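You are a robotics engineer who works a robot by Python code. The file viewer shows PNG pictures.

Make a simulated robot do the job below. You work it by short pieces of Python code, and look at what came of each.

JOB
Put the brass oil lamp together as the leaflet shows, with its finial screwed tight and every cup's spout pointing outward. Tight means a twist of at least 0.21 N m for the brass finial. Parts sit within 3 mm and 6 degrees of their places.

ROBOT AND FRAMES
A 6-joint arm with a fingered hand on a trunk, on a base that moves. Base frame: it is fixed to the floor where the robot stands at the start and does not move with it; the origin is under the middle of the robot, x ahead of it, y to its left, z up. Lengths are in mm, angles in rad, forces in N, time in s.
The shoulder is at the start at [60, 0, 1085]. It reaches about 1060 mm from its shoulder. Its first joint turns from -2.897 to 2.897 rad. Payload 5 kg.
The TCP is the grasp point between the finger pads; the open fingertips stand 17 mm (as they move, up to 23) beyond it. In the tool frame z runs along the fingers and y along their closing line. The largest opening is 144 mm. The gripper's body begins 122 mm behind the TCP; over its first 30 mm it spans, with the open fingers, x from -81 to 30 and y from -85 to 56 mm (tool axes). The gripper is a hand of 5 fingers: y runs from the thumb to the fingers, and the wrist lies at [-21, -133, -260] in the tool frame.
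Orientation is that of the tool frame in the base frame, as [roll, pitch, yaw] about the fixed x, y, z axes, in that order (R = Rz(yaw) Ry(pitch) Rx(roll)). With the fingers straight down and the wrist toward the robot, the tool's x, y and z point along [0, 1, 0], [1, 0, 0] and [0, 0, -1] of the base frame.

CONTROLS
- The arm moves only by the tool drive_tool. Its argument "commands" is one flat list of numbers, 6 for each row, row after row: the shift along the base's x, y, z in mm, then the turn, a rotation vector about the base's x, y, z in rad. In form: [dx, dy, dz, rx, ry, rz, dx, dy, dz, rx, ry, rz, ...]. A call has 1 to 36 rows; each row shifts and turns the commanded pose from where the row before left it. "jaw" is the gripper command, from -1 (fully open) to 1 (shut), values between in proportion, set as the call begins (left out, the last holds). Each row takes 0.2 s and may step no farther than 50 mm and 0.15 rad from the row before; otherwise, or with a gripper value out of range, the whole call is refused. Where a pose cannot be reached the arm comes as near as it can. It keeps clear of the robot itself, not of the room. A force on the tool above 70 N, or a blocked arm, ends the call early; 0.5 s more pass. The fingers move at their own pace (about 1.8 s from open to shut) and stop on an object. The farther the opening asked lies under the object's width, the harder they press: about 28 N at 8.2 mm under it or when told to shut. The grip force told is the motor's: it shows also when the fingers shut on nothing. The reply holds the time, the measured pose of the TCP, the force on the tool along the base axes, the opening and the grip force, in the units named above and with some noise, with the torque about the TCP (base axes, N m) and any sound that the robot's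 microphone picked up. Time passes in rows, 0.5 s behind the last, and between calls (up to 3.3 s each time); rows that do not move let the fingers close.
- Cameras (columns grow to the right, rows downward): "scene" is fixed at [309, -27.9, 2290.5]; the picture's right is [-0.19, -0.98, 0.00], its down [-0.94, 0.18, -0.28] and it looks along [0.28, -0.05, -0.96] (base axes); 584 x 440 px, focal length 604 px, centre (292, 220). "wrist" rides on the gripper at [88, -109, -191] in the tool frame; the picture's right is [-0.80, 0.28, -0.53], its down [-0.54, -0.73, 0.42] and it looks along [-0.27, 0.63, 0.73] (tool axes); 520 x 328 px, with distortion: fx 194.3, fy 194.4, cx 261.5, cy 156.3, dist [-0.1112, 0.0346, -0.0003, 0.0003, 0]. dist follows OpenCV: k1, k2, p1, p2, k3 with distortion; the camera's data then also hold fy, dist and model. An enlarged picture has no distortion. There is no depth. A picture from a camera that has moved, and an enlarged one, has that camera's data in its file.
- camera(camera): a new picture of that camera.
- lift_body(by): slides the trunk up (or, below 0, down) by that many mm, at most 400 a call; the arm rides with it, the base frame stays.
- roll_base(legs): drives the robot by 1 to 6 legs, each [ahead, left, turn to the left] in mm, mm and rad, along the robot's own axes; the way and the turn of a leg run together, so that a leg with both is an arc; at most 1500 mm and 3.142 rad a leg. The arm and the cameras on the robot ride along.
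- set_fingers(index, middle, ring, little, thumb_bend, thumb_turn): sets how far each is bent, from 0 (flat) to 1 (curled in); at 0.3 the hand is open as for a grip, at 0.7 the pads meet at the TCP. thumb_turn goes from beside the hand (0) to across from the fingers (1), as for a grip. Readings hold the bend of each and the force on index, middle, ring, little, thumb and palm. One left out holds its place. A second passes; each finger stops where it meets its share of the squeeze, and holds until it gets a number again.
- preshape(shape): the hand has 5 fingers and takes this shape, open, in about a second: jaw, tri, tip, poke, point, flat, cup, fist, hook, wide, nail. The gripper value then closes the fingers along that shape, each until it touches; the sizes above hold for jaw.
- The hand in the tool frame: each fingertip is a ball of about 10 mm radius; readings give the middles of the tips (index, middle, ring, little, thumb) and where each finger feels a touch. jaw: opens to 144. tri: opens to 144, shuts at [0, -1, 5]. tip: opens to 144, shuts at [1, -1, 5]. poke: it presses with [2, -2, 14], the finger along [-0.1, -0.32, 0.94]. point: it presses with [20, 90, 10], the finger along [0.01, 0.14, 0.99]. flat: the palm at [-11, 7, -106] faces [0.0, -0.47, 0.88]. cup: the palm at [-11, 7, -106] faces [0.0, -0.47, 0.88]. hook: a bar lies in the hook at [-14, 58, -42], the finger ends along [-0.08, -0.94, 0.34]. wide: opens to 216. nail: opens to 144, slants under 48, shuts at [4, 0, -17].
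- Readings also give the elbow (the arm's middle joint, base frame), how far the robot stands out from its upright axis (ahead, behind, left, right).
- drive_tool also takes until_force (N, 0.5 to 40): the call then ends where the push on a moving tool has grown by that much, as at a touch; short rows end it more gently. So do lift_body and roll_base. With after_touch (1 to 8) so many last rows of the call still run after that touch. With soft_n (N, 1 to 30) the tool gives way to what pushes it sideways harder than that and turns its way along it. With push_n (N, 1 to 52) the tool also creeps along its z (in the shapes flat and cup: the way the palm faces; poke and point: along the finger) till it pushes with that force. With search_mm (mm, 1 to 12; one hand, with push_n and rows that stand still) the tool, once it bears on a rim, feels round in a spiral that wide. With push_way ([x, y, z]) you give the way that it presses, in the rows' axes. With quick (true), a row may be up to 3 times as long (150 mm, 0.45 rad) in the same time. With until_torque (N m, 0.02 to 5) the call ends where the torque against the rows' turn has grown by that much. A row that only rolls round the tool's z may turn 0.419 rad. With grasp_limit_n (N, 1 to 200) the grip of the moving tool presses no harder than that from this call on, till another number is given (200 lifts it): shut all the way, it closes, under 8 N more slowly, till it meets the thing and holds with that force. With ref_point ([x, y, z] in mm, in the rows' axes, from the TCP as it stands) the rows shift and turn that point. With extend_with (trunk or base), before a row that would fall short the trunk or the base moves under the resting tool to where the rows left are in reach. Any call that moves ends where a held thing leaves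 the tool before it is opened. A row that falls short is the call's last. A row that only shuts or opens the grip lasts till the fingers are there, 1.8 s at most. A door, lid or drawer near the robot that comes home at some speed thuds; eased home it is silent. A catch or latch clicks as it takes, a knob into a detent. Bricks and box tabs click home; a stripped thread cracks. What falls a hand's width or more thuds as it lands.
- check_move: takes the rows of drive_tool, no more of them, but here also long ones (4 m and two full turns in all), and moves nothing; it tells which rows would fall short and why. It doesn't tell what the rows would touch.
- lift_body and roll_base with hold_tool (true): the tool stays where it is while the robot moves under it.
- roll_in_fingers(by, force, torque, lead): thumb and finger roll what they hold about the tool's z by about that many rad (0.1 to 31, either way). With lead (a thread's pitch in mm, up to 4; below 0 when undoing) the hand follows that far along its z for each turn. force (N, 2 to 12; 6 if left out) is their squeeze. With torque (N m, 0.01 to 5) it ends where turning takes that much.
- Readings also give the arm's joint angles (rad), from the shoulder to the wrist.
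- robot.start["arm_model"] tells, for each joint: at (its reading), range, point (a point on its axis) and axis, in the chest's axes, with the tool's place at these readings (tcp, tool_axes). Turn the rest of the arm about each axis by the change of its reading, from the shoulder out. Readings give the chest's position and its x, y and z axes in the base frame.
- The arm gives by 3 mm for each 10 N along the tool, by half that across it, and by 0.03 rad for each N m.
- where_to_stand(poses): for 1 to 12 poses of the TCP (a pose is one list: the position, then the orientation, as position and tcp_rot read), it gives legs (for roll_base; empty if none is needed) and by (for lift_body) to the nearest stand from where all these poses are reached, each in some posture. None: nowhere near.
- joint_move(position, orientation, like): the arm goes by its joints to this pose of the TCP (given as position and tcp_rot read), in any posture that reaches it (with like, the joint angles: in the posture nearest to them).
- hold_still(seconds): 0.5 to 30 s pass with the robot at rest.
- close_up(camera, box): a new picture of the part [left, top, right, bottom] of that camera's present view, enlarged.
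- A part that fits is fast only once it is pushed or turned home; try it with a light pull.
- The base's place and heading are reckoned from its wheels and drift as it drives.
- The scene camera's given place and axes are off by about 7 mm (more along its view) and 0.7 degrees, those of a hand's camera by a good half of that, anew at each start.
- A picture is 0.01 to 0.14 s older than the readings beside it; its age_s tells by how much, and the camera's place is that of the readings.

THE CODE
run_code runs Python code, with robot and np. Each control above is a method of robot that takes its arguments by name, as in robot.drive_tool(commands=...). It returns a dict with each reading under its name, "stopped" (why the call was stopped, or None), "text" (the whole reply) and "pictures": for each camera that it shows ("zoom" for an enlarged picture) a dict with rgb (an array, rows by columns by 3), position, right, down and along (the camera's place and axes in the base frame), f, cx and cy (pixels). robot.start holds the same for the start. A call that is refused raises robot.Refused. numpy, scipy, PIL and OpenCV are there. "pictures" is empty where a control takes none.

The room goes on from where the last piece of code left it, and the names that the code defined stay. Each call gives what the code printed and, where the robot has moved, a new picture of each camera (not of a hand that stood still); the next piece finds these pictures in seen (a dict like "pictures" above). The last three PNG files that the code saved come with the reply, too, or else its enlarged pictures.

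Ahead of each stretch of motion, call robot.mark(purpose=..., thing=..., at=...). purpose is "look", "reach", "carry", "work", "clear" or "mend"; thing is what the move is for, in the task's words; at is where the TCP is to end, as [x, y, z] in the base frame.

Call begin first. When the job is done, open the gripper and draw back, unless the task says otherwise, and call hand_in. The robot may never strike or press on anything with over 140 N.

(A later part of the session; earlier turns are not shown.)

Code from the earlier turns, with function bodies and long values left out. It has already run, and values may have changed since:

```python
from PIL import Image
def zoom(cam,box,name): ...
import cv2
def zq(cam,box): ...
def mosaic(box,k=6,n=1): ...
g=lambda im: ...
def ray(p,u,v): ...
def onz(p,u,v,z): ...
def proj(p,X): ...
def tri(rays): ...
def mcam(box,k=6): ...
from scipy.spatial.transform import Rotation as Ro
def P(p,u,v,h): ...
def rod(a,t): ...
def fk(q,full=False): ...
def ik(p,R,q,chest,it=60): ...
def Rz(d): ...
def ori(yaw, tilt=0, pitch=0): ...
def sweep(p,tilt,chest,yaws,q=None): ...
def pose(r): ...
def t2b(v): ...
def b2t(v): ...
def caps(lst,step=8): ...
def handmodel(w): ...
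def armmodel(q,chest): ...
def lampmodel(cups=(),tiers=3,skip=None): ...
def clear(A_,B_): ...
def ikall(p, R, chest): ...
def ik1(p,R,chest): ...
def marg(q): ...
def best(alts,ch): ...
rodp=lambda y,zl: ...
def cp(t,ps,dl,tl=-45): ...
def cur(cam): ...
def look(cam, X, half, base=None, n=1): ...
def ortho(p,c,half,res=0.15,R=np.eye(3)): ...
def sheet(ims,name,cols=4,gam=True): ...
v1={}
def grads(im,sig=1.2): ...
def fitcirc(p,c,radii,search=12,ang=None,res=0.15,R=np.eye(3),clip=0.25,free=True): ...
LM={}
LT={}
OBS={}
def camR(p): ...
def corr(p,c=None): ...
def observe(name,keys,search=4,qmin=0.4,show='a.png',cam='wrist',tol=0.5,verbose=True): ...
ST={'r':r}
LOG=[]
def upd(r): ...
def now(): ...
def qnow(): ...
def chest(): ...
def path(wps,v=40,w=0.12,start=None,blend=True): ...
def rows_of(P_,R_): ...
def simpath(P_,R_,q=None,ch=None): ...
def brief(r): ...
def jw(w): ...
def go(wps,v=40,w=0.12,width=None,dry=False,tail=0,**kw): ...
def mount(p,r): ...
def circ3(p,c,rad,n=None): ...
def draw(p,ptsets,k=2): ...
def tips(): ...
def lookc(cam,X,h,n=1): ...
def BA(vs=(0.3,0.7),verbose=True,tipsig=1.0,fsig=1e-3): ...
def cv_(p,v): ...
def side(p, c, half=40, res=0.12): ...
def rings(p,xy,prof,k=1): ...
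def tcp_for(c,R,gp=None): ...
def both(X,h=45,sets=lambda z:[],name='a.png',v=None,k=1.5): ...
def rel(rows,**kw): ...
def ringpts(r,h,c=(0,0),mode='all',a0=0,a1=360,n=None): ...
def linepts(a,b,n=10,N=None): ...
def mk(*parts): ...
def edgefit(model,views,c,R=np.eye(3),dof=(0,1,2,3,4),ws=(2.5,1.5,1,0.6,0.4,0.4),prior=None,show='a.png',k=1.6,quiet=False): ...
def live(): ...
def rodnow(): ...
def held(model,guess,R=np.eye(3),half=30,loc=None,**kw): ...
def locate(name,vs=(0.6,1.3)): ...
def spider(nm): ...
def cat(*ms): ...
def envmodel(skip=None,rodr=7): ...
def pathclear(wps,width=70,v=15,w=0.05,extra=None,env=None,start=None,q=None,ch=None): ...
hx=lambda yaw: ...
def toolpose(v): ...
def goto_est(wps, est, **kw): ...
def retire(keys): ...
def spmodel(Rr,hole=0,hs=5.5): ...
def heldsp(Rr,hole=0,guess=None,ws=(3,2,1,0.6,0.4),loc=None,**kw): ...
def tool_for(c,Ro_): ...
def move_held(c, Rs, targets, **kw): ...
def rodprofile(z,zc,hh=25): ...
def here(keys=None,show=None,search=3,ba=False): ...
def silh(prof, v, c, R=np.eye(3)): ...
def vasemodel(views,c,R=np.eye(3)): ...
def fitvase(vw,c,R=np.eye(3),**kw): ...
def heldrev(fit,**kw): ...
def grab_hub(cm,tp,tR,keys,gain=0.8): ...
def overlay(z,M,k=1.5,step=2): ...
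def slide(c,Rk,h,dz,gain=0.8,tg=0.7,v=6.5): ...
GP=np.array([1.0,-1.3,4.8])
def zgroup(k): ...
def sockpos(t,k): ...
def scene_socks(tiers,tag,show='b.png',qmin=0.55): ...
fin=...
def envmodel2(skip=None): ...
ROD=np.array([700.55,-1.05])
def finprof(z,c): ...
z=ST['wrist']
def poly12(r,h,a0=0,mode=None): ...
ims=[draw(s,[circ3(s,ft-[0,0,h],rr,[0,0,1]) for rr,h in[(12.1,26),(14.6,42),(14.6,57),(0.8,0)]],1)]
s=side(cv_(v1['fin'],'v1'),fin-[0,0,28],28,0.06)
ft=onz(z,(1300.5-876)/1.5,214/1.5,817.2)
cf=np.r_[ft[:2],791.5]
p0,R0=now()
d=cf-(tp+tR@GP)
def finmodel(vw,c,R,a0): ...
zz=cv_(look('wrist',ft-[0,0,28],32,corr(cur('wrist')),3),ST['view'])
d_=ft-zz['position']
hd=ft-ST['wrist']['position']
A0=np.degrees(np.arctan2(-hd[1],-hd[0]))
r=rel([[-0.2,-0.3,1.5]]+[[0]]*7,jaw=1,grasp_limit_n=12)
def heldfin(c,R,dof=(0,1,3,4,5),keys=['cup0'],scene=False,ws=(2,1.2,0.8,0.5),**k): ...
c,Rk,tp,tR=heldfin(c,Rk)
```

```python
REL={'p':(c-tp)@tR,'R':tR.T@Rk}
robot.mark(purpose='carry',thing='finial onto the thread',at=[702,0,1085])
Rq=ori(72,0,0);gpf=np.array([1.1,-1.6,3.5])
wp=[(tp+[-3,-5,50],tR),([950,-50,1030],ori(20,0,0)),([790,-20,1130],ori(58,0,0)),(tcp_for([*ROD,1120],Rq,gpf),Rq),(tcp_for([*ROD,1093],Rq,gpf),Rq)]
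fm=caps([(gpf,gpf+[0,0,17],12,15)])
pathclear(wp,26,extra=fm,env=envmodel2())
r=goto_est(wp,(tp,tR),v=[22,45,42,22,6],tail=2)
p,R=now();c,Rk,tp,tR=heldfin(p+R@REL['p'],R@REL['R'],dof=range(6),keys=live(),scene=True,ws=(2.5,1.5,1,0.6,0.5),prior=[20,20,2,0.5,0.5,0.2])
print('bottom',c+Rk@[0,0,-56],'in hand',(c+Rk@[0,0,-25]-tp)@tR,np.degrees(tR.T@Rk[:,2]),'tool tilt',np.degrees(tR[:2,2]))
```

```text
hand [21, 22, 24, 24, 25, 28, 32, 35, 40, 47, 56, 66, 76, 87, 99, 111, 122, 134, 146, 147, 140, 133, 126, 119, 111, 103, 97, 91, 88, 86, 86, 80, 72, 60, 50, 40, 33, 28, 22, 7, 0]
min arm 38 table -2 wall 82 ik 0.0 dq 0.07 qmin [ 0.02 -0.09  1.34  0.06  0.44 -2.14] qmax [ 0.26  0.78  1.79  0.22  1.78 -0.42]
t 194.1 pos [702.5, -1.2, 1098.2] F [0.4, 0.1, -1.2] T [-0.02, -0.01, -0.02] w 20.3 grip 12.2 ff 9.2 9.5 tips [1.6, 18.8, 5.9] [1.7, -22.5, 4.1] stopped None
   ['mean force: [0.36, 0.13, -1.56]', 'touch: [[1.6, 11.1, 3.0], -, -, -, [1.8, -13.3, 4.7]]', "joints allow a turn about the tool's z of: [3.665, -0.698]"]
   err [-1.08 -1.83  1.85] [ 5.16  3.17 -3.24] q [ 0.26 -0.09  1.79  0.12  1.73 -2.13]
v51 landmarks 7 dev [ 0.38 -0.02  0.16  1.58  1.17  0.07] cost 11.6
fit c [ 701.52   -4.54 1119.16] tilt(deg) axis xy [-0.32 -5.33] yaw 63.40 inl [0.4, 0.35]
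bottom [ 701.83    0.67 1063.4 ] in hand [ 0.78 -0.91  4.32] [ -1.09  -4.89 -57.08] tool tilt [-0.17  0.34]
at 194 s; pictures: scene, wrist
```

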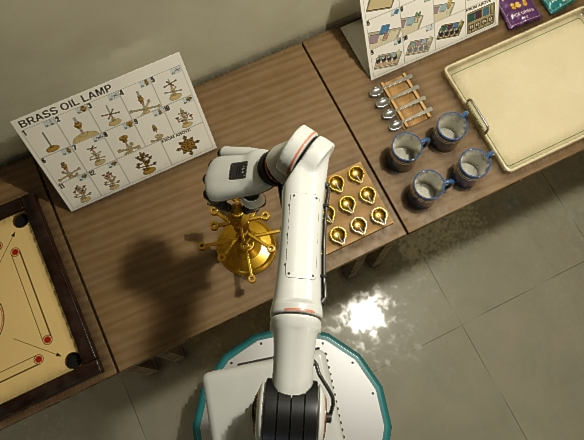

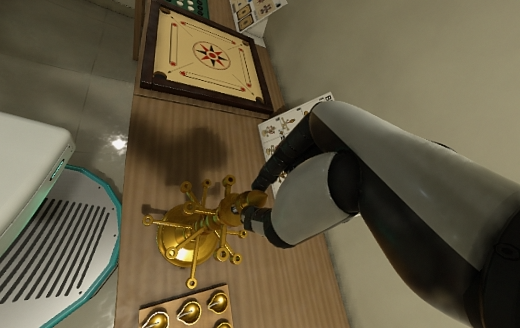

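View /workdir/runs/start0/a.png

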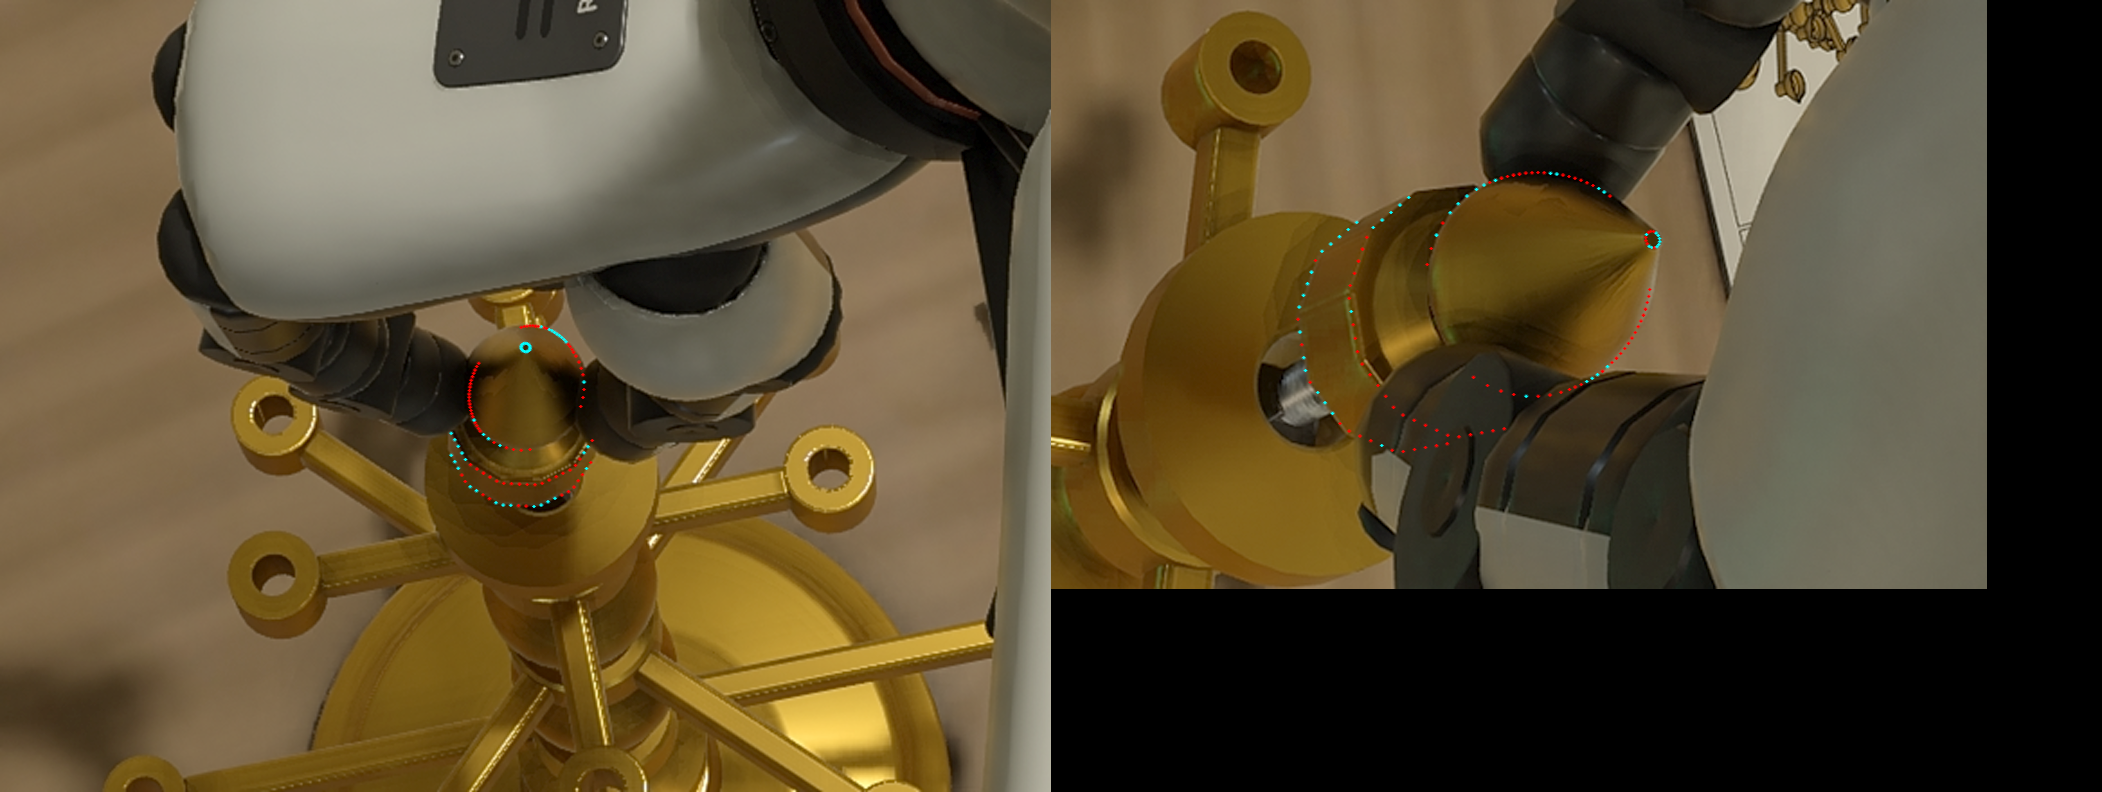

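```python
def upright(c,Rk,h,target,gain=1.0,tg=1.0,**kw):
    b=c+Rk@[0,0,-h];p0,R0=now();D=Ro.from_rotvec(np.cross(Rk[:,2],[0,0,1])*tg).as_matrix()
    t=np.array(target,float);t[:2]=b[:2]+(t[:2]-b[:2])*gain
    return t+D@(p0-b),D@R0
REL={'p':(c-tp)@tR,'R':tR.T@Rk}
p1,R1=upright(c,Rk,56,[*ROD,1056.5],gain=0.8)
r=go([(p1,R1)],v=2,w=0.02,tail=2)
def refit_fin():
    p,R=now();c,Rk,tp,tR=heldfin(p+R@REL['p'],R@REL['R'],dof=range(6),keys=live(),scene=True,ws=(2.5,1.5,1,0.6,0.5),prior=[20,20,2,0.5,0.5,0.2],show='f.png')
    im=Image.open('f.png');im.resize((im.width*8//10,im.height*8//10)).save('a.png');import os;os.remove('f.png')
    REL.update(p=(c-tp)@tR,R=tR.T@Rk)
    print('bottom',c+Rk@[0,0,-56],'in hand',(c+Rk@[0,0,-25]-tp)@tR,np.degrees(tR.T@Rk[:,2]),'tool tilt',np.degrees(tR[:2,2]));return c,Rk,tp,tR
c,Rk,tp,tR=refit_fin()
```

```text
t 195.8 pos [701.6, 2.4, 1090.5] F [-0.7, -0.3, -1.4] T [0.02, -0.02, 0.02] w 20.3 grip 11.7 ff 9.2 9.4 tips [1.6, 18.8, 5.9] [1.7, -22.5, 4.1] stopped None
   ['mean force: [-0.11, -0.05, -2.15]', 'touch: [[0.4, 11.3, 2.5], -, -, -, [1.2, -12.8, 4.7]]', "joints allow a turn about the tool's z of: [3.665, -0.698]"]
   err [-0.07  1.73 -0.82] [-1.77 -8.1   0.4 ] q [ 0.2  -0.11  1.8   0.07  1.66 -2.05]
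v52 landmarks 9 dev [ 0.13  0.66  0.11 -0.52  0.92  0.27] cost 7.1
fit c [ 701.17    0.23 1110.78] tilt(deg) axis xy [-0.16  0.58] yaw 63.03 inl [0.37, 0.39]
bottom [ 701.33   -0.34 1054.78] in hand [ 0.38 -0.33  5.66] [ -1.19  -4.3  -57.12] tool tilt [-0.06 -5.03]
at 196 s; pictures: scene, wrist, a.png
```

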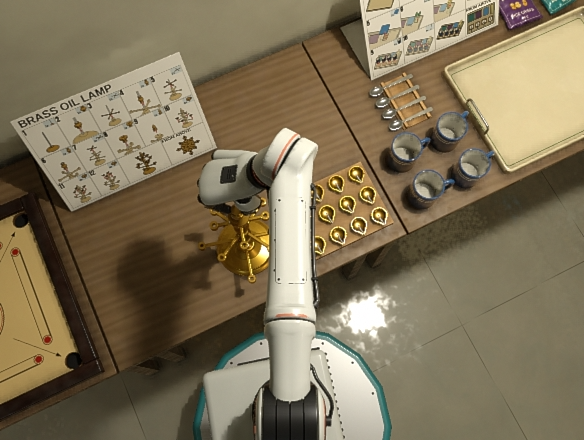

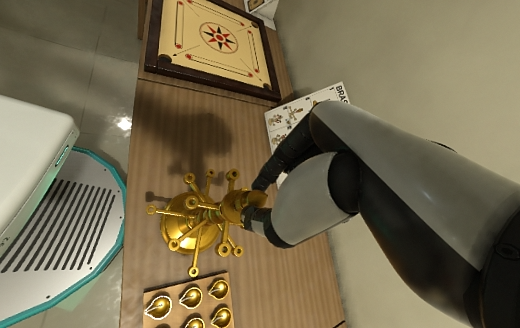

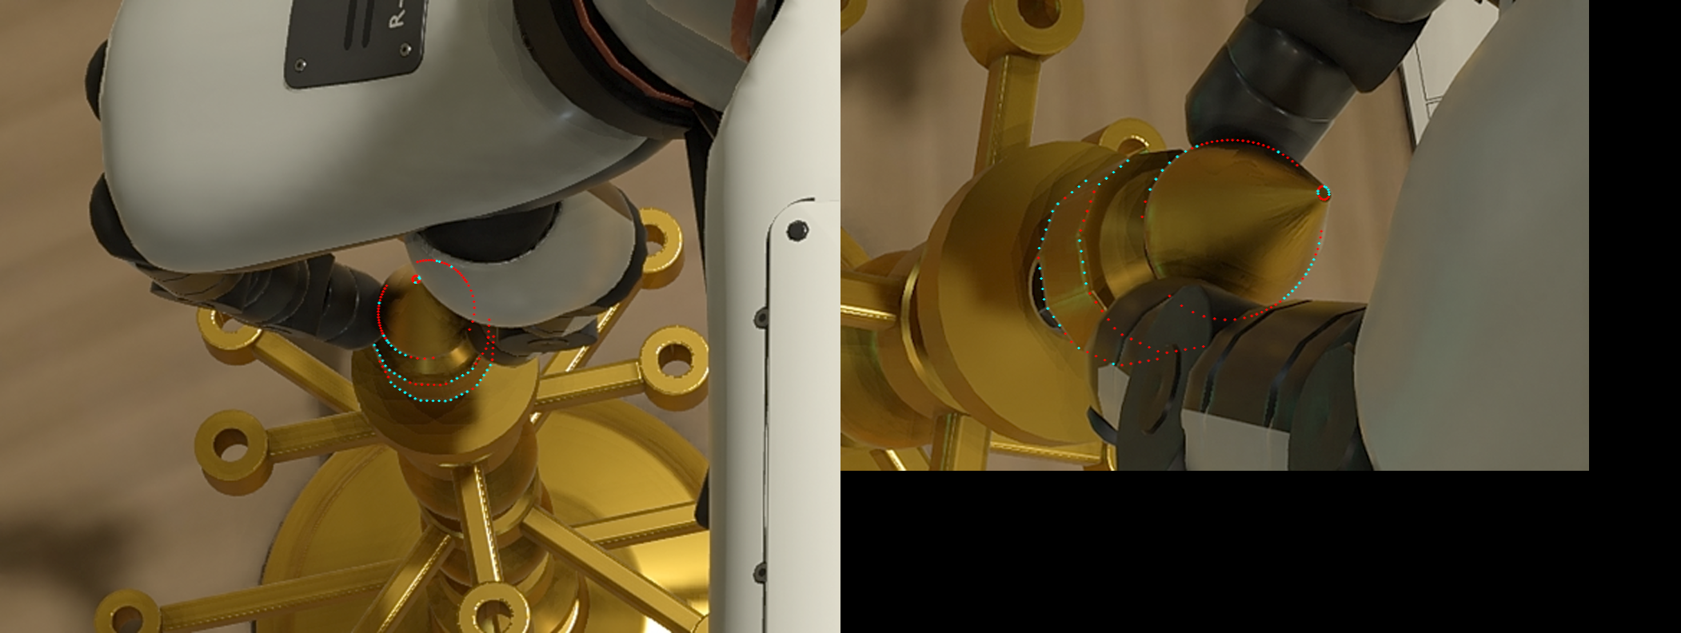

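```python
p0,R0=now()
r=go([(p0+[-0.5,-0.5,-0.5],R0),(p0+[-0.5,-0.5,-15],R0)],v=[0.7,1.5],until_force=3)
c,Rk,tp,tR=refit_fin()
```

```text
t 198.4 pos [700.3, 0.9, 1079.5] F [1.7, 1.7, -1.3] T [-0.06, 0.05, 0.02] w 20.4 grip 12.8 ff 10.3 9.2 tips [1.6, 18.8, 5.9] [0.7, -20.6, 3.5] stopped stopped in row 10: the force on the tool changed by as much as was asked; the commanded pose now lies on the row's line, as far along as the tool got
   ['touch: [[0.9, 11.3, 3.0], -, -, -, [0.7, -13.6, 5.5]]', "joints allow a turn about the tool's z of: [3.665, -0.698]", "stopped in row 10: the force on the tool changed by as much as was asked; the commanded pose now lies on the row's line, as far along as the tool got"]
   err [-0.8 -1.   4. ] [0. 0. 0.] q [ 0.2  -0.11  1.83  0.08  1.63 -2.05]
v53 landmarks 8 dev [-0.81  0.73  0.5   0.58 -0.59  0.46] cost 11.3
fit c [ 702.14   -0.35 1098.79] tilt(deg) axis xy [1.35 0.37] yaw 61.18 inl [0.3, 0.38]
bottom [ 700.82   -0.71 1042.81] in hand [-0.35  0.48  6.69] [ -2.65  -3.98 -57.1 ] tool tilt [-0.08 -4.98]
at 198 s; pictures: scene, wrist, a.png
```

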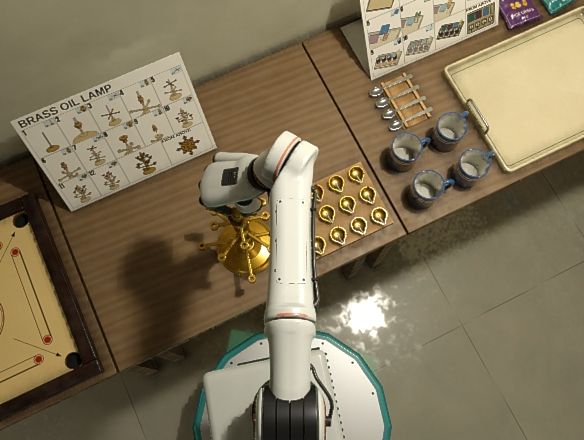

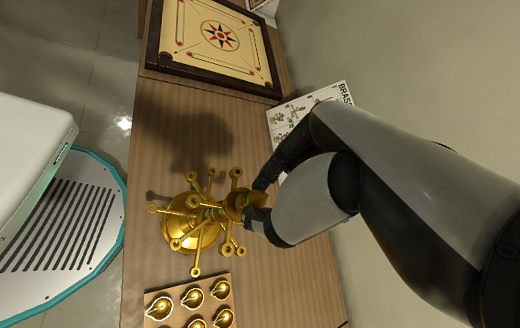

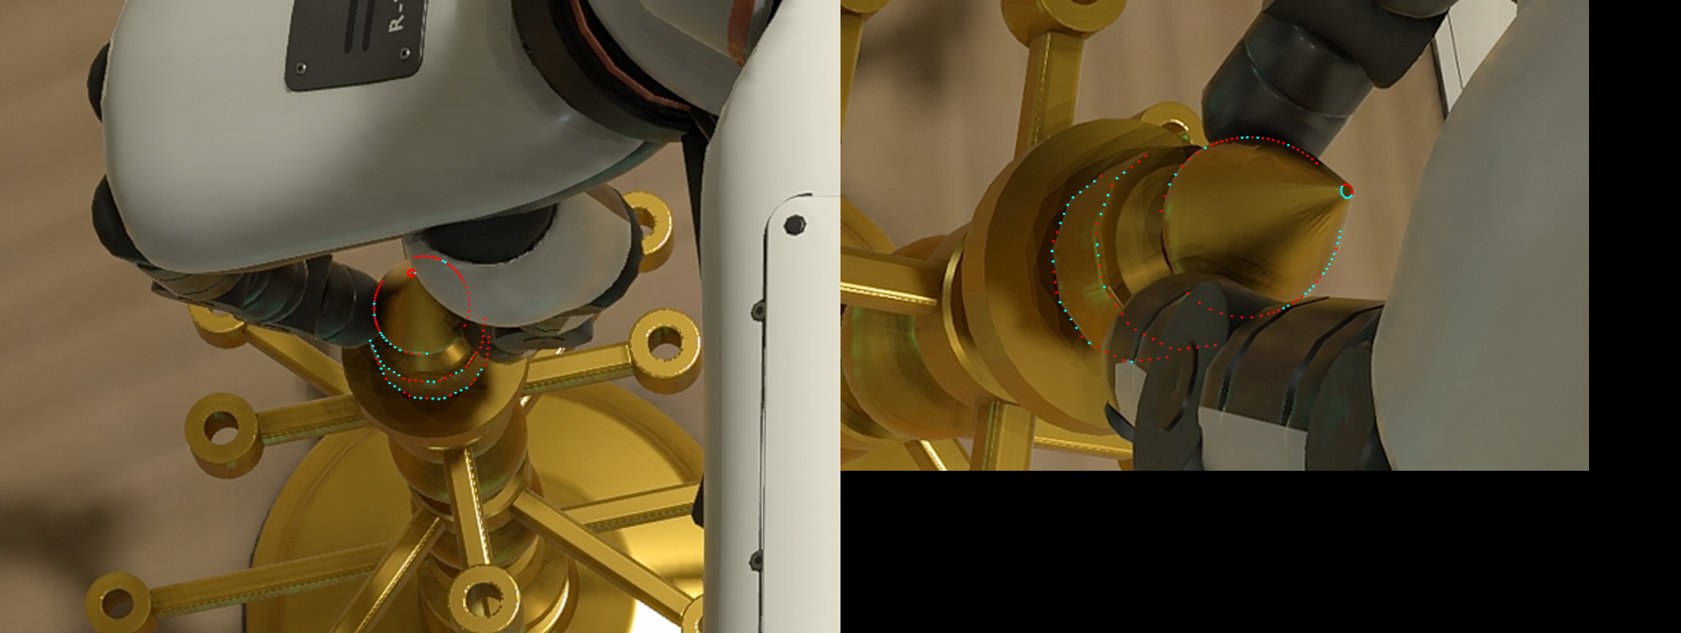

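```python
robot.mark(purpose='work',thing='screw the finial tight',at=[702,0,1076])
Rq=ori(72,0,0);gpf=np.array([0.9,-1.0,4.8])
tgt=(tcp_for([ROD[0]+0.2,ROD[1]+0.2,1074.6],Rq,gpf),Rq)
r=goto_est([(tp,tR),tgt],(tp,tR),v=2,w=0.025,width=32,tail=1)
c,Rk,tp,tR=heldfin(np.r_[ROD,1099.5],Rz(61),dof=range(6),keys=live(),scene=True,ws=(2.5,1.5,1,0.6,0.5),prior=[1,1,3,0.02,0.02,0.2],show='f.png')
im=Image.open('f.png');im.resize((im.width*8//10,im.height*8//10)).save('a.png')
print('bottom',c+Rk@[0,0,-56],'in hand',(c+Rk@[0,0,-25]-tp)@tR,'tool tilt',np.degrees(tR[:2,2]))
```

```text
t 200.0 pos [700.6, 1.5, 1079.0] F [0.3, -0.1, 0.2] T [0.01, 0.0, 0.02] w 32.5 grip 0.0 ff 0.1 0.0 tips [-0.5, 27.7, 5.6] [0.8, -26.9, 4.9] stopped None
   ["joints allow a turn about the tool's z of: [3.84, -0.698]"]
   err [-0.54  0.51  0.59] [-3.    4.19 -2.93] q [ 0.25 -0.09  1.84  0.14  1.67 -2.13]
v54 landmarks 6 dev [-0.5  -0.2  -0.66  1.27 -1.29 -0.03] cost 13.6
fit c [ 700.82   -0.83 1100.27] tilt(deg) axis xy [ 0.57 -0.03] yaw 62.02 inl [0.39, 0.4]
bottom [ 700.27   -0.8  1044.28] in hand [ 0.54 -1.31  3.72] tool tilt [-0.16 -0.3 ]
at 200 s; pictures: scene, wrist, a.png
```

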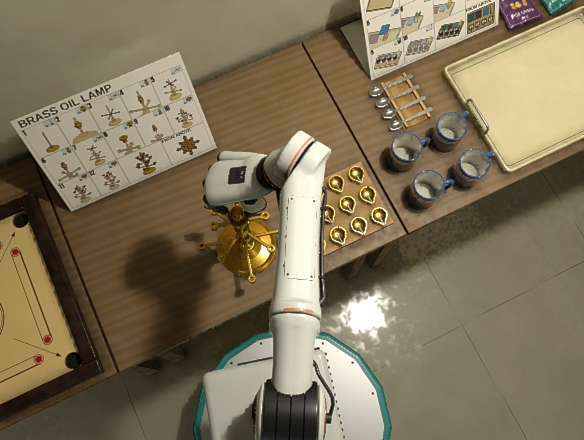

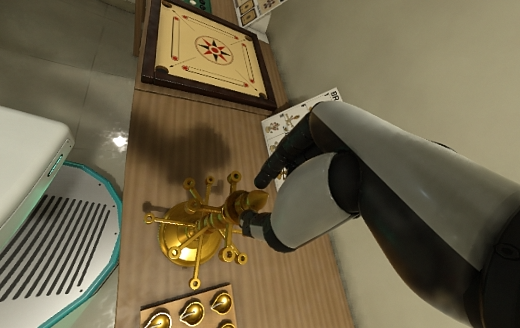

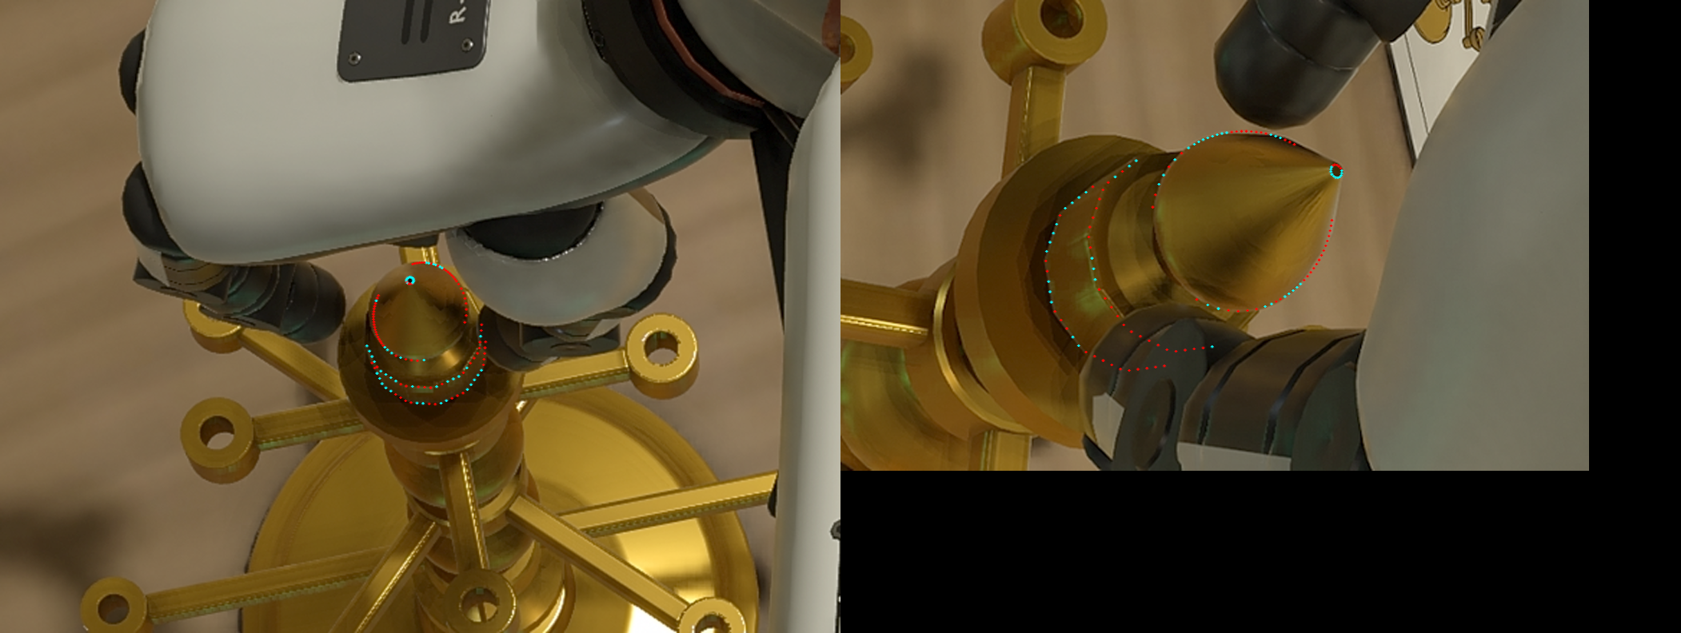

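```python
c_prev=c.copy()
r=upd(robot.roll_in_fingers(by=6.28,force=8,torque=0.12,lead=1.25));brief(r)
def finz(zg):
    tp,tR=here(live());ims=[]
    zz=cv_(look('wrist',np.r_[ROD,zg-28],32,corr(cur('wrist')),3),ST['view']);zs=lookc('scene',np.r_[ROD,zg-28],32,3)
    hs=np.linspace(-29,-14,31);prof=[(12.1-((h+25)**2/(2*18) if h>-25 else (h+25)**2/(2*8)),h) for h in hs]
    c=np.r_[ROD+[0.2,0.2],zg];c,R=edgefit(mk(ringpts(0.85,0,n=30),silh(prof,zz,c)),[zs,zz],c,dof=(0,1,2),ws=(2,1.2,0.8,0.5),prior=[0.3,0.3,5,1,1,1],k=1.4)
    print('in hand',(c-[0,0,25]-tp)@tR);return c,tp,tR
c,tp,tR=finz(1099)
```

```text
t 222.8 pos [701.5, 1.6, 1077.8] F [1.7, -0.5, -0.3] T [-0.01, 0.03, -0.02] w 25.4 grip 0.0 ff 0.1 0.0 tips [8.9, 20.9, 6.0] [-8.0, -23.9, 3.7] stopped None
   ['mean force: [-0.31, -0.58, 0.0]', 'fingers rolled: 6.301', 'strokes: 10']
v55 landmarks 6 dev [ 0.52  0.18 -0.13  0.67  1.27  0.42] cost 10.2
fit c [ 700.74   -0.87 1098.93] tilt(deg) axis xy [0. 0.] yaw 0.00 inl [0.44, 0.52]
in hand [ 0.41 -1.13  4.68]
at 223 s; pictures: scene, wrist, a.png
```

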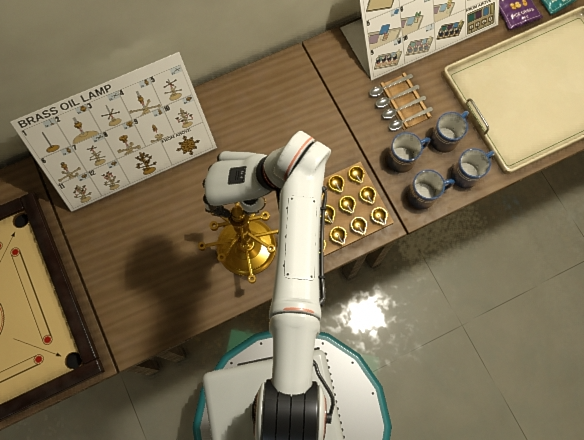

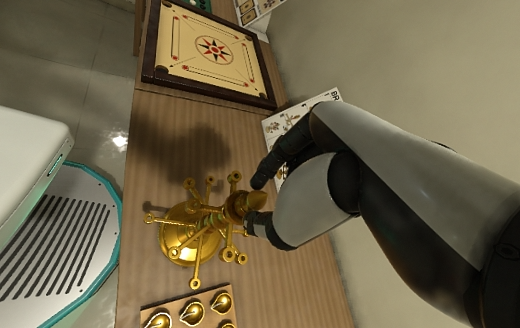

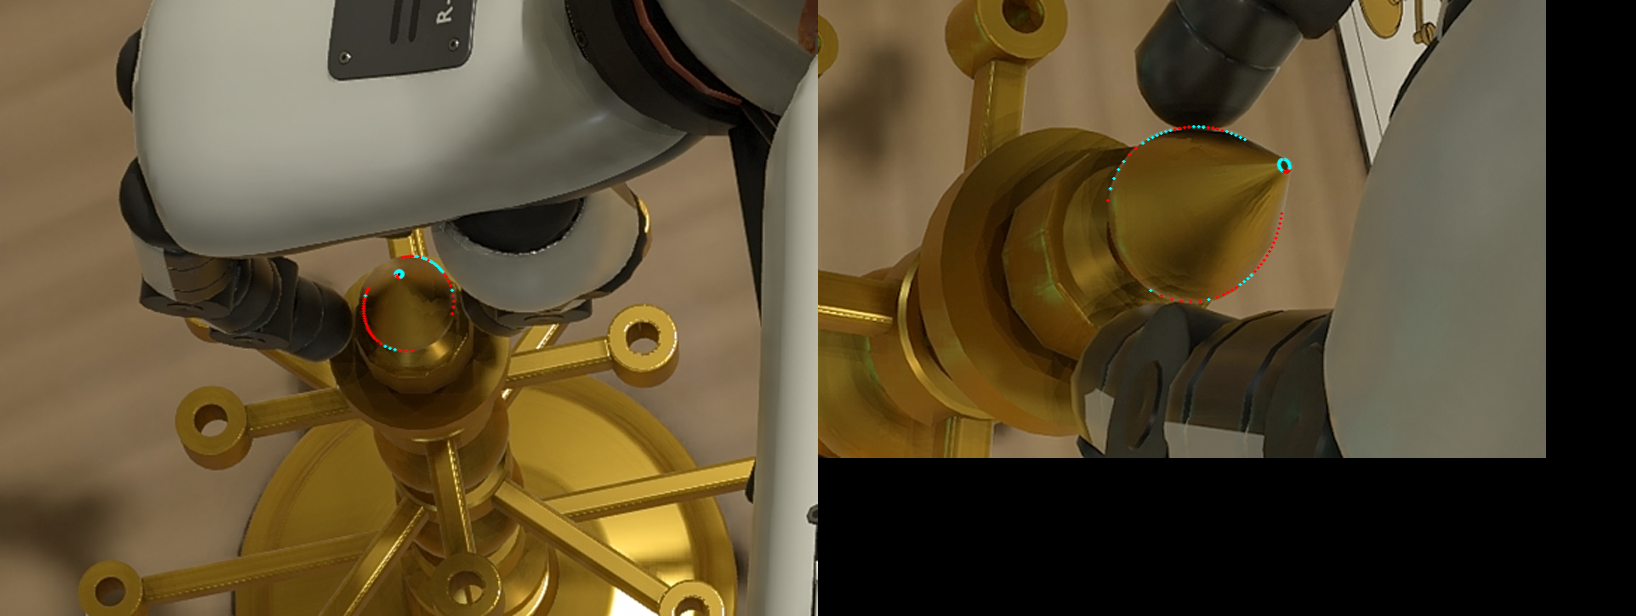

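```python
r=upd(robot.roll_in_fingers(by=18,force=8,torque=0.1,lead=1.25));brief(r)
c,tp,tR=finz(c[2]-(1077.8-r['position'][2]))
```

```text
t 277.8 pos [701.3, 1.4, 1073.4] F [-0.2, 0.3, 0.6] T [0.0, 0.02, 0.0] w 29.2 grip 0.0 ff 0.0 0.1 tips [-0.2, 25.6, 6.3] [-0.5, -25.9, 4.0] stopped the twist at the wrist rose to the torque asked for
   ['mean force: [-0.24, -0.18, -0.21]', 'fingers rolled: 12.881', 'strokes: 20', 'stopped: the twist at the wrist rose to the torque asked for']
v56 landmarks 11 dev [-0.14 -1.   -0.9   1.13  2.11 -1.25] cost 34.4
fit c [ 700.74   -0.87 1095.36] tilt(deg) axis xy [0. 0.] yaw 0.00 inl [0.03, 0.54]
in hand [-0.69 -1.49  3.46]
at 278 s; pictures: scene, wrist, a.png
```

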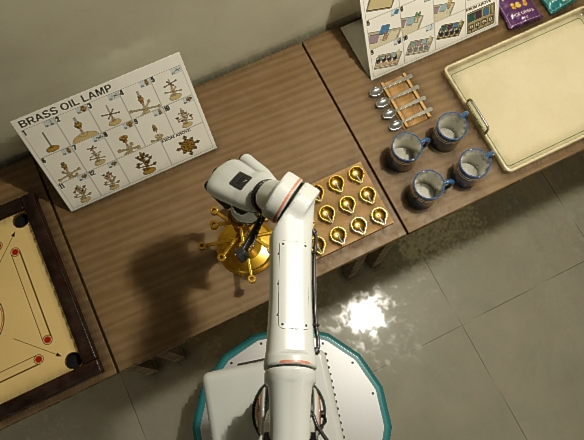

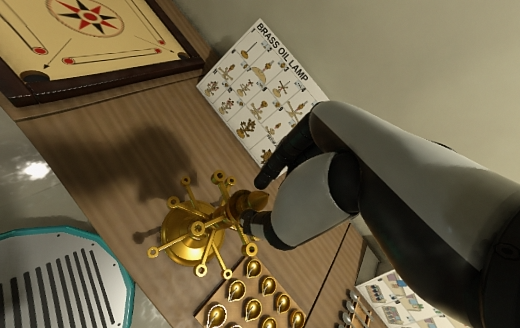

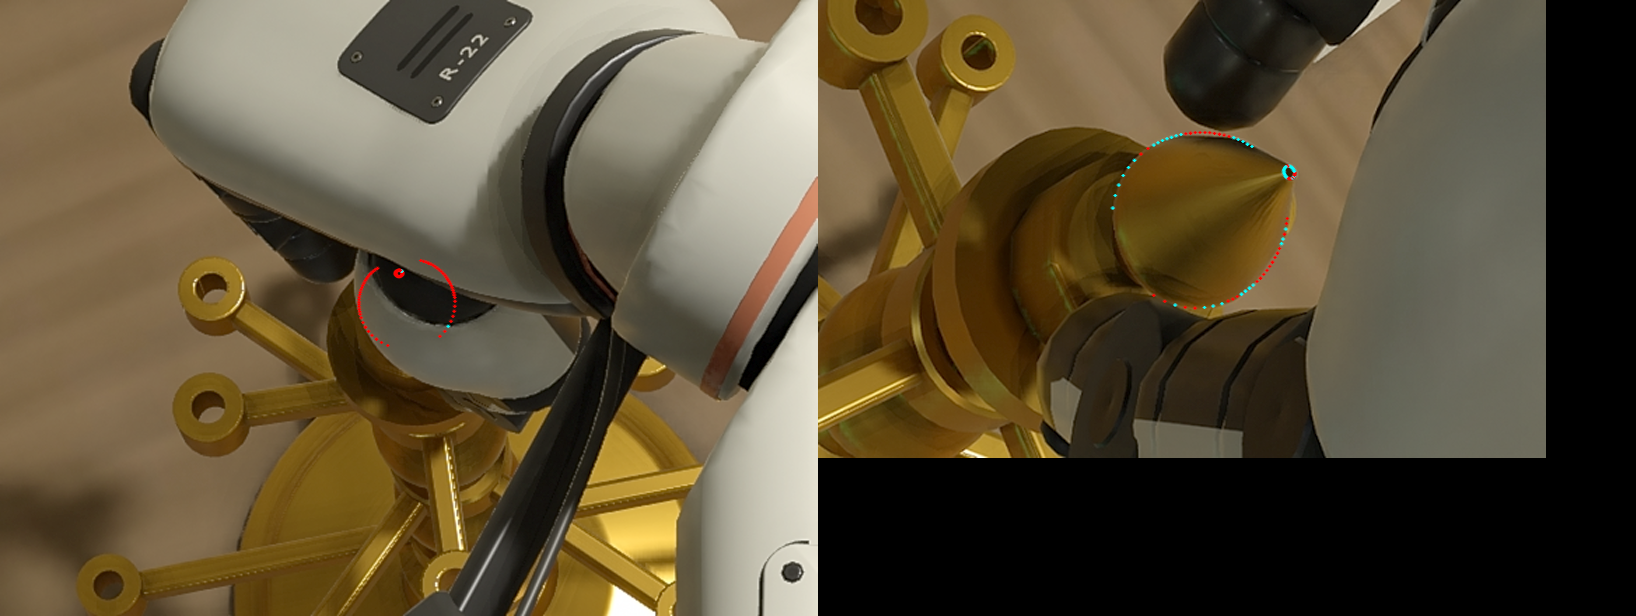

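```python
def sock_report(tiers=(0,1,2),search=4,show='b.png',store=False):
    ps=corr(cur('scene'));ims=[];out={}
    for t in tiers:
        for k in range(4):
            X=sockpos(t,k);z=look('scene',X,20,ps,n=4);f=fitcirc(corr(z),X,[4.35,9.45],search)
            if f is None:continue
            ok=f['q']>0.4 and np.abs(f['rad']-[4.35,9.45]).max()<0.3
            if ok:
                d=f['C'][:2]-ROD;out[(t,k)]=f['C'];print((t,k),f['C'],'ang %.2f r %.2f q %.2f'%((np.degrees(np.arctan2(d[1],d[0]))-90*k+90)%360-90,np.linalg.norm(d),f['q']))
                if store:nm=f'{store}{t}{k}';OBS[('S',nm)]=ray(z,*proj(corr(z),f['C']));LM[nm]=f['C'];LT[nm]=([4.35,9.45],None)
            cv2.putText(f['vis'],f'{t}{k}'+('' if ok else ' X'),(2,14),0,0.5,(255,255,255),1);ims.append(f['vis'])
    if show:sheet(ims,show,6)
    return out
_=sock_report();print(ST['r']['tcp_rot'],qnow())
retire([k for k in LM if k[0]=='T'])
tp,tR=here(live());zz=cv_(look('wrist',np.r_[ROD,1070],32,corr(cur('wrist')),3),ST['view'])
hs=np.linspace(-29,-14,31);prof=[(12.1-((h+25)**2/(2*18) if h>-25 else (h+25)**2/(2*8)),h) for h in hs]
c=np.r_[ROD,1095.6];c,_=edgefit(mk(ringpts(0.85,0,n=30),silh(prof,zz,c)),[zz],c,dof=(0,1),ws=(2,1.2,0.8,0.5),k=1.4);print((c-[0,0,25]-tp)@tR,tp)
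```

```text
(0, 1) [700.26 104.22 859.3 ] ang 0.16 r 105.27 q 0.82
(0, 2) [595.08  -0.33 859.3 ] ang -0.39 r 105.47 q 0.58
(1, 0) [759.77  55.57 932.2 ] ang 43.71 r 81.93 q 0.80
(1, 1) [643.87  57.7  932.2 ] ang 43.97 r 81.63 q 0.75
(2, 1) [ 703.37   57.14 1005.5 ] ang -2.77 r 58.26 q 0.87
[-3.126, -0.01, 2.232] [ 0.2  -0.3   2.04  0.22  1.23 -1.4 ]
v57 landmarks 7 dev [ 0.17 -1.02 -0.54  0.71  1.91 -0.62] cost 8.9
fit c [ 700.78   -1.08 1095.6 ] tilt(deg) axis xy [0. 0.] yaw 0.00 inl [0.64]
[-0.56 -1.81  3.06] [ 701.92    0.48 1073.64]
at 278 s; pictures: b.png, a.png
```

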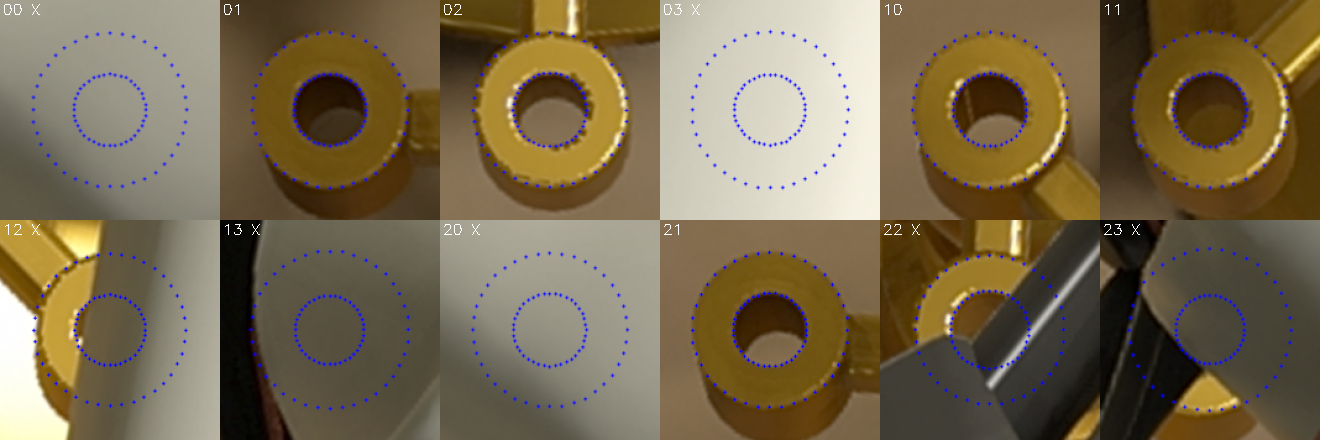

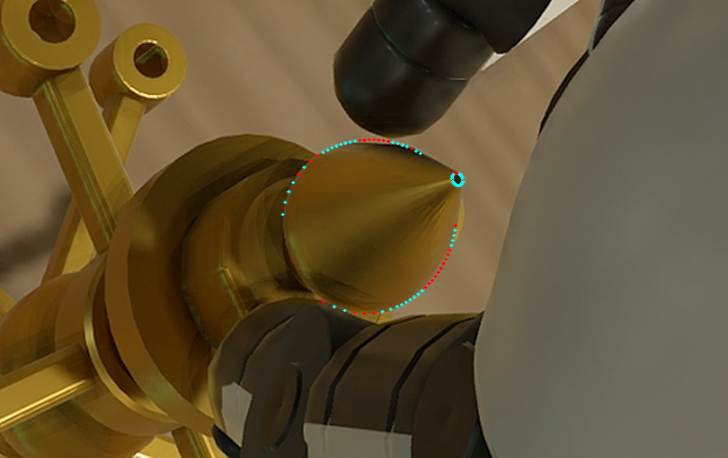

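```python
p0,R0=now();d=R0@np.array([-1.2,-0.4,-1.3])
r=rel([list(d)]+[[0]]*6,jaw=1,grasp_limit_n=28);print(r['touch'])
T0=np.array(r['ft_torque'])
def twist(n,step,ut):
    p0,R0=now();ref=R0@np.array([0.6,-1.2,4.8])
    rows=[[0,0,0,0,0,-step]]*n
    r=upd(robot.drive_tool(commands=[float(x) for x in np.ravel(rows)],ref_point=[float(x) for x in ref],until_torque=ut));brief(r);print('yaw',np.degrees(r['tcp_rot'][2])-90,r['touch']);return r
r=twist(12,0.04,0.22)
```

```text
t 279.7 pos [700.8, 1.9, 1073.8] F [-2.0, 0.0, 0.0] T [-0.1, 0.1, 0.02] w 17.9 grip 27.7 ff 26.6 27.4 tips [0.4, 18.2, 6.1] [-0.3, -20.9, 4.1] stopped None
   ['mean force: [-1.06, 0.33, 0.09]', 'touch: [[-0.5, 12.6, 3.7], -, -, -, [-0.7, -13.3, 4.5]]', "joints allow a turn about the tool's z of: [3.142, -1.222]"]
[[-0.5, 12.6, 3.7], None, None, None, [-0.7, -13.3, 4.5]]
t 283.2 pos [701.2, 2.0, 1073.7] F [0.4, 3.3, 0.4] T [-0.06, 0.13, 0.19] w 17.4 grip 27.8 ff 29.5 26.8 tips [2.0, 17.9, 5.8] [-0.9, -19.5, 4.8] stopped None
   ['touch: [[0.1, 12.0, 2.1], -, -, -, [-1.1, -12.7, 3.4]]', "joints allow a turn about the tool's z of: [2.618, -1.745]"]
yaw 10.95516350205105 [[0.1, 12.0, 2.1], None, None, None, [-1.1, -12.7, 3.4]]
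at 283 s; pictures: scene, wrist
```

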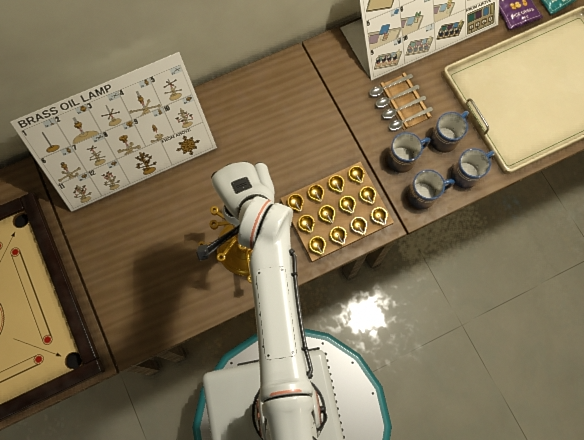

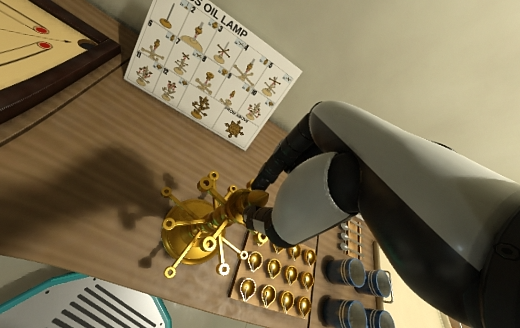

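```python
def nutview():
    tp,tR=here(live());zz=cv_(look('wrist',np.r_[ROD,1048],24,corr(cur('wrist')),6),ST['view'])
    im=ortho(zz,np.r_[ROD,1053.9],20,0.06);return np.clip(im.astype(float)*2.2,0,255).astype(np.uint8)
NV=[nutview()]
r=twist(7,0.04,0.11)
NV.append(nutview());sheet(NV,'a.png',2,gam=False)
```

```text
v58 landmarks 10 dev [ 0.32  0.53  0.19 -0.01 -2.92 -3.02] cost 18.5
t 284.9 pos [701.2, 1.4, 1073.7] F [2.5, 0.5, -0.5] T [-0.05, 0.17, 0.28] w 17.3 grip 28.2 ff 30.1 25.9 tips [2.0, 17.9, 5.8] [0.0, -19.6, 4.1] stopped None
   ['touch: [[2.3, 11.8, 3.9], -, -, -, [0.1, -11.8, 3.9]]', "joints allow a turn about the tool's z of: [2.443, -2.094]"]
yaw -4.801175864046584 [[2.3, 11.8, 3.9], None, None, None, [0.1, -11.8, 3.9]]
v59 landmarks 5 dev [ 0.65 -0.42  0.53  3.   -0.13 -3.23] cost 44.8
at 285 s; pictures: scene, wrist, a.png
```

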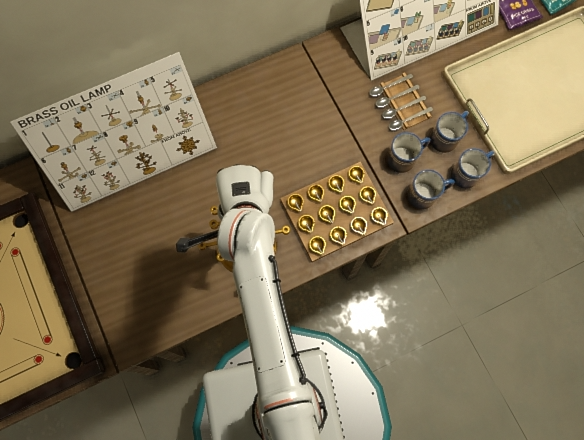

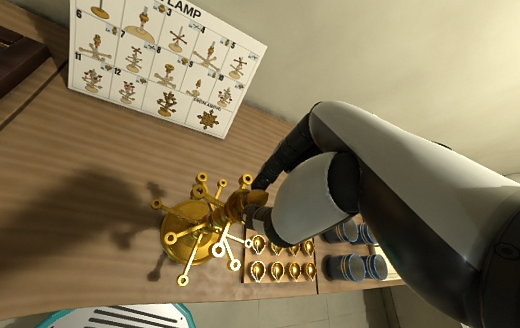

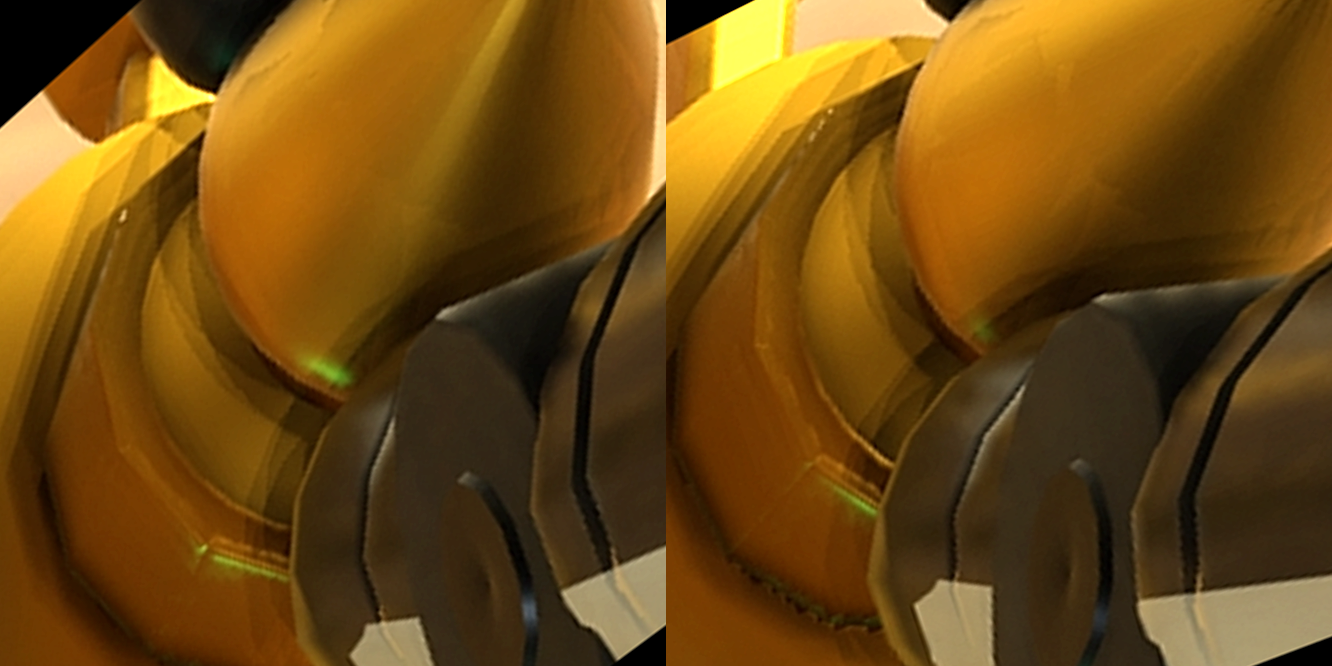

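```python
for i in range(2):
    r=upd(robot.hold_still(seconds=0.5));print(r['ft_torque'],r.get('mean force'),r['stopped'],[l for l in r['text'].split('\n') if 'sound' in l])
print('free Tz bias',np.mean([L['ft_torque'][2] for L in LOG if L['grip_force']<1]),np.std([L['ft_torque'][2] for L in LOG if L['grip_force']<1]))
_=sock_report(search=6)
```

```text
[-0.03, 0.16, 0.26] [2.62, 0.57, -0.52] None []
[-0.06, 0.18, 0.29] [2.76, 0.82, -0.63] None []
free Tz bias 0.000384615384615384 0.01720482249718849
(0, 1) [701.04 104.16 859.3 ] ang -0.27 r 105.21 q 0.77
(1, 0) [760.69  54.61 932.2 ] ang 42.78 r 81.94 q 0.73
(1, 1) [644.85  58.65 932.2 ] ang 43.02 r 81.65 q 0.43
(2, 1) [ 704.93   56.97 1005.5 ] ang -4.32 r 58.18 q 0.84
at 286 s; pictures: scene, wrist, b.png
```

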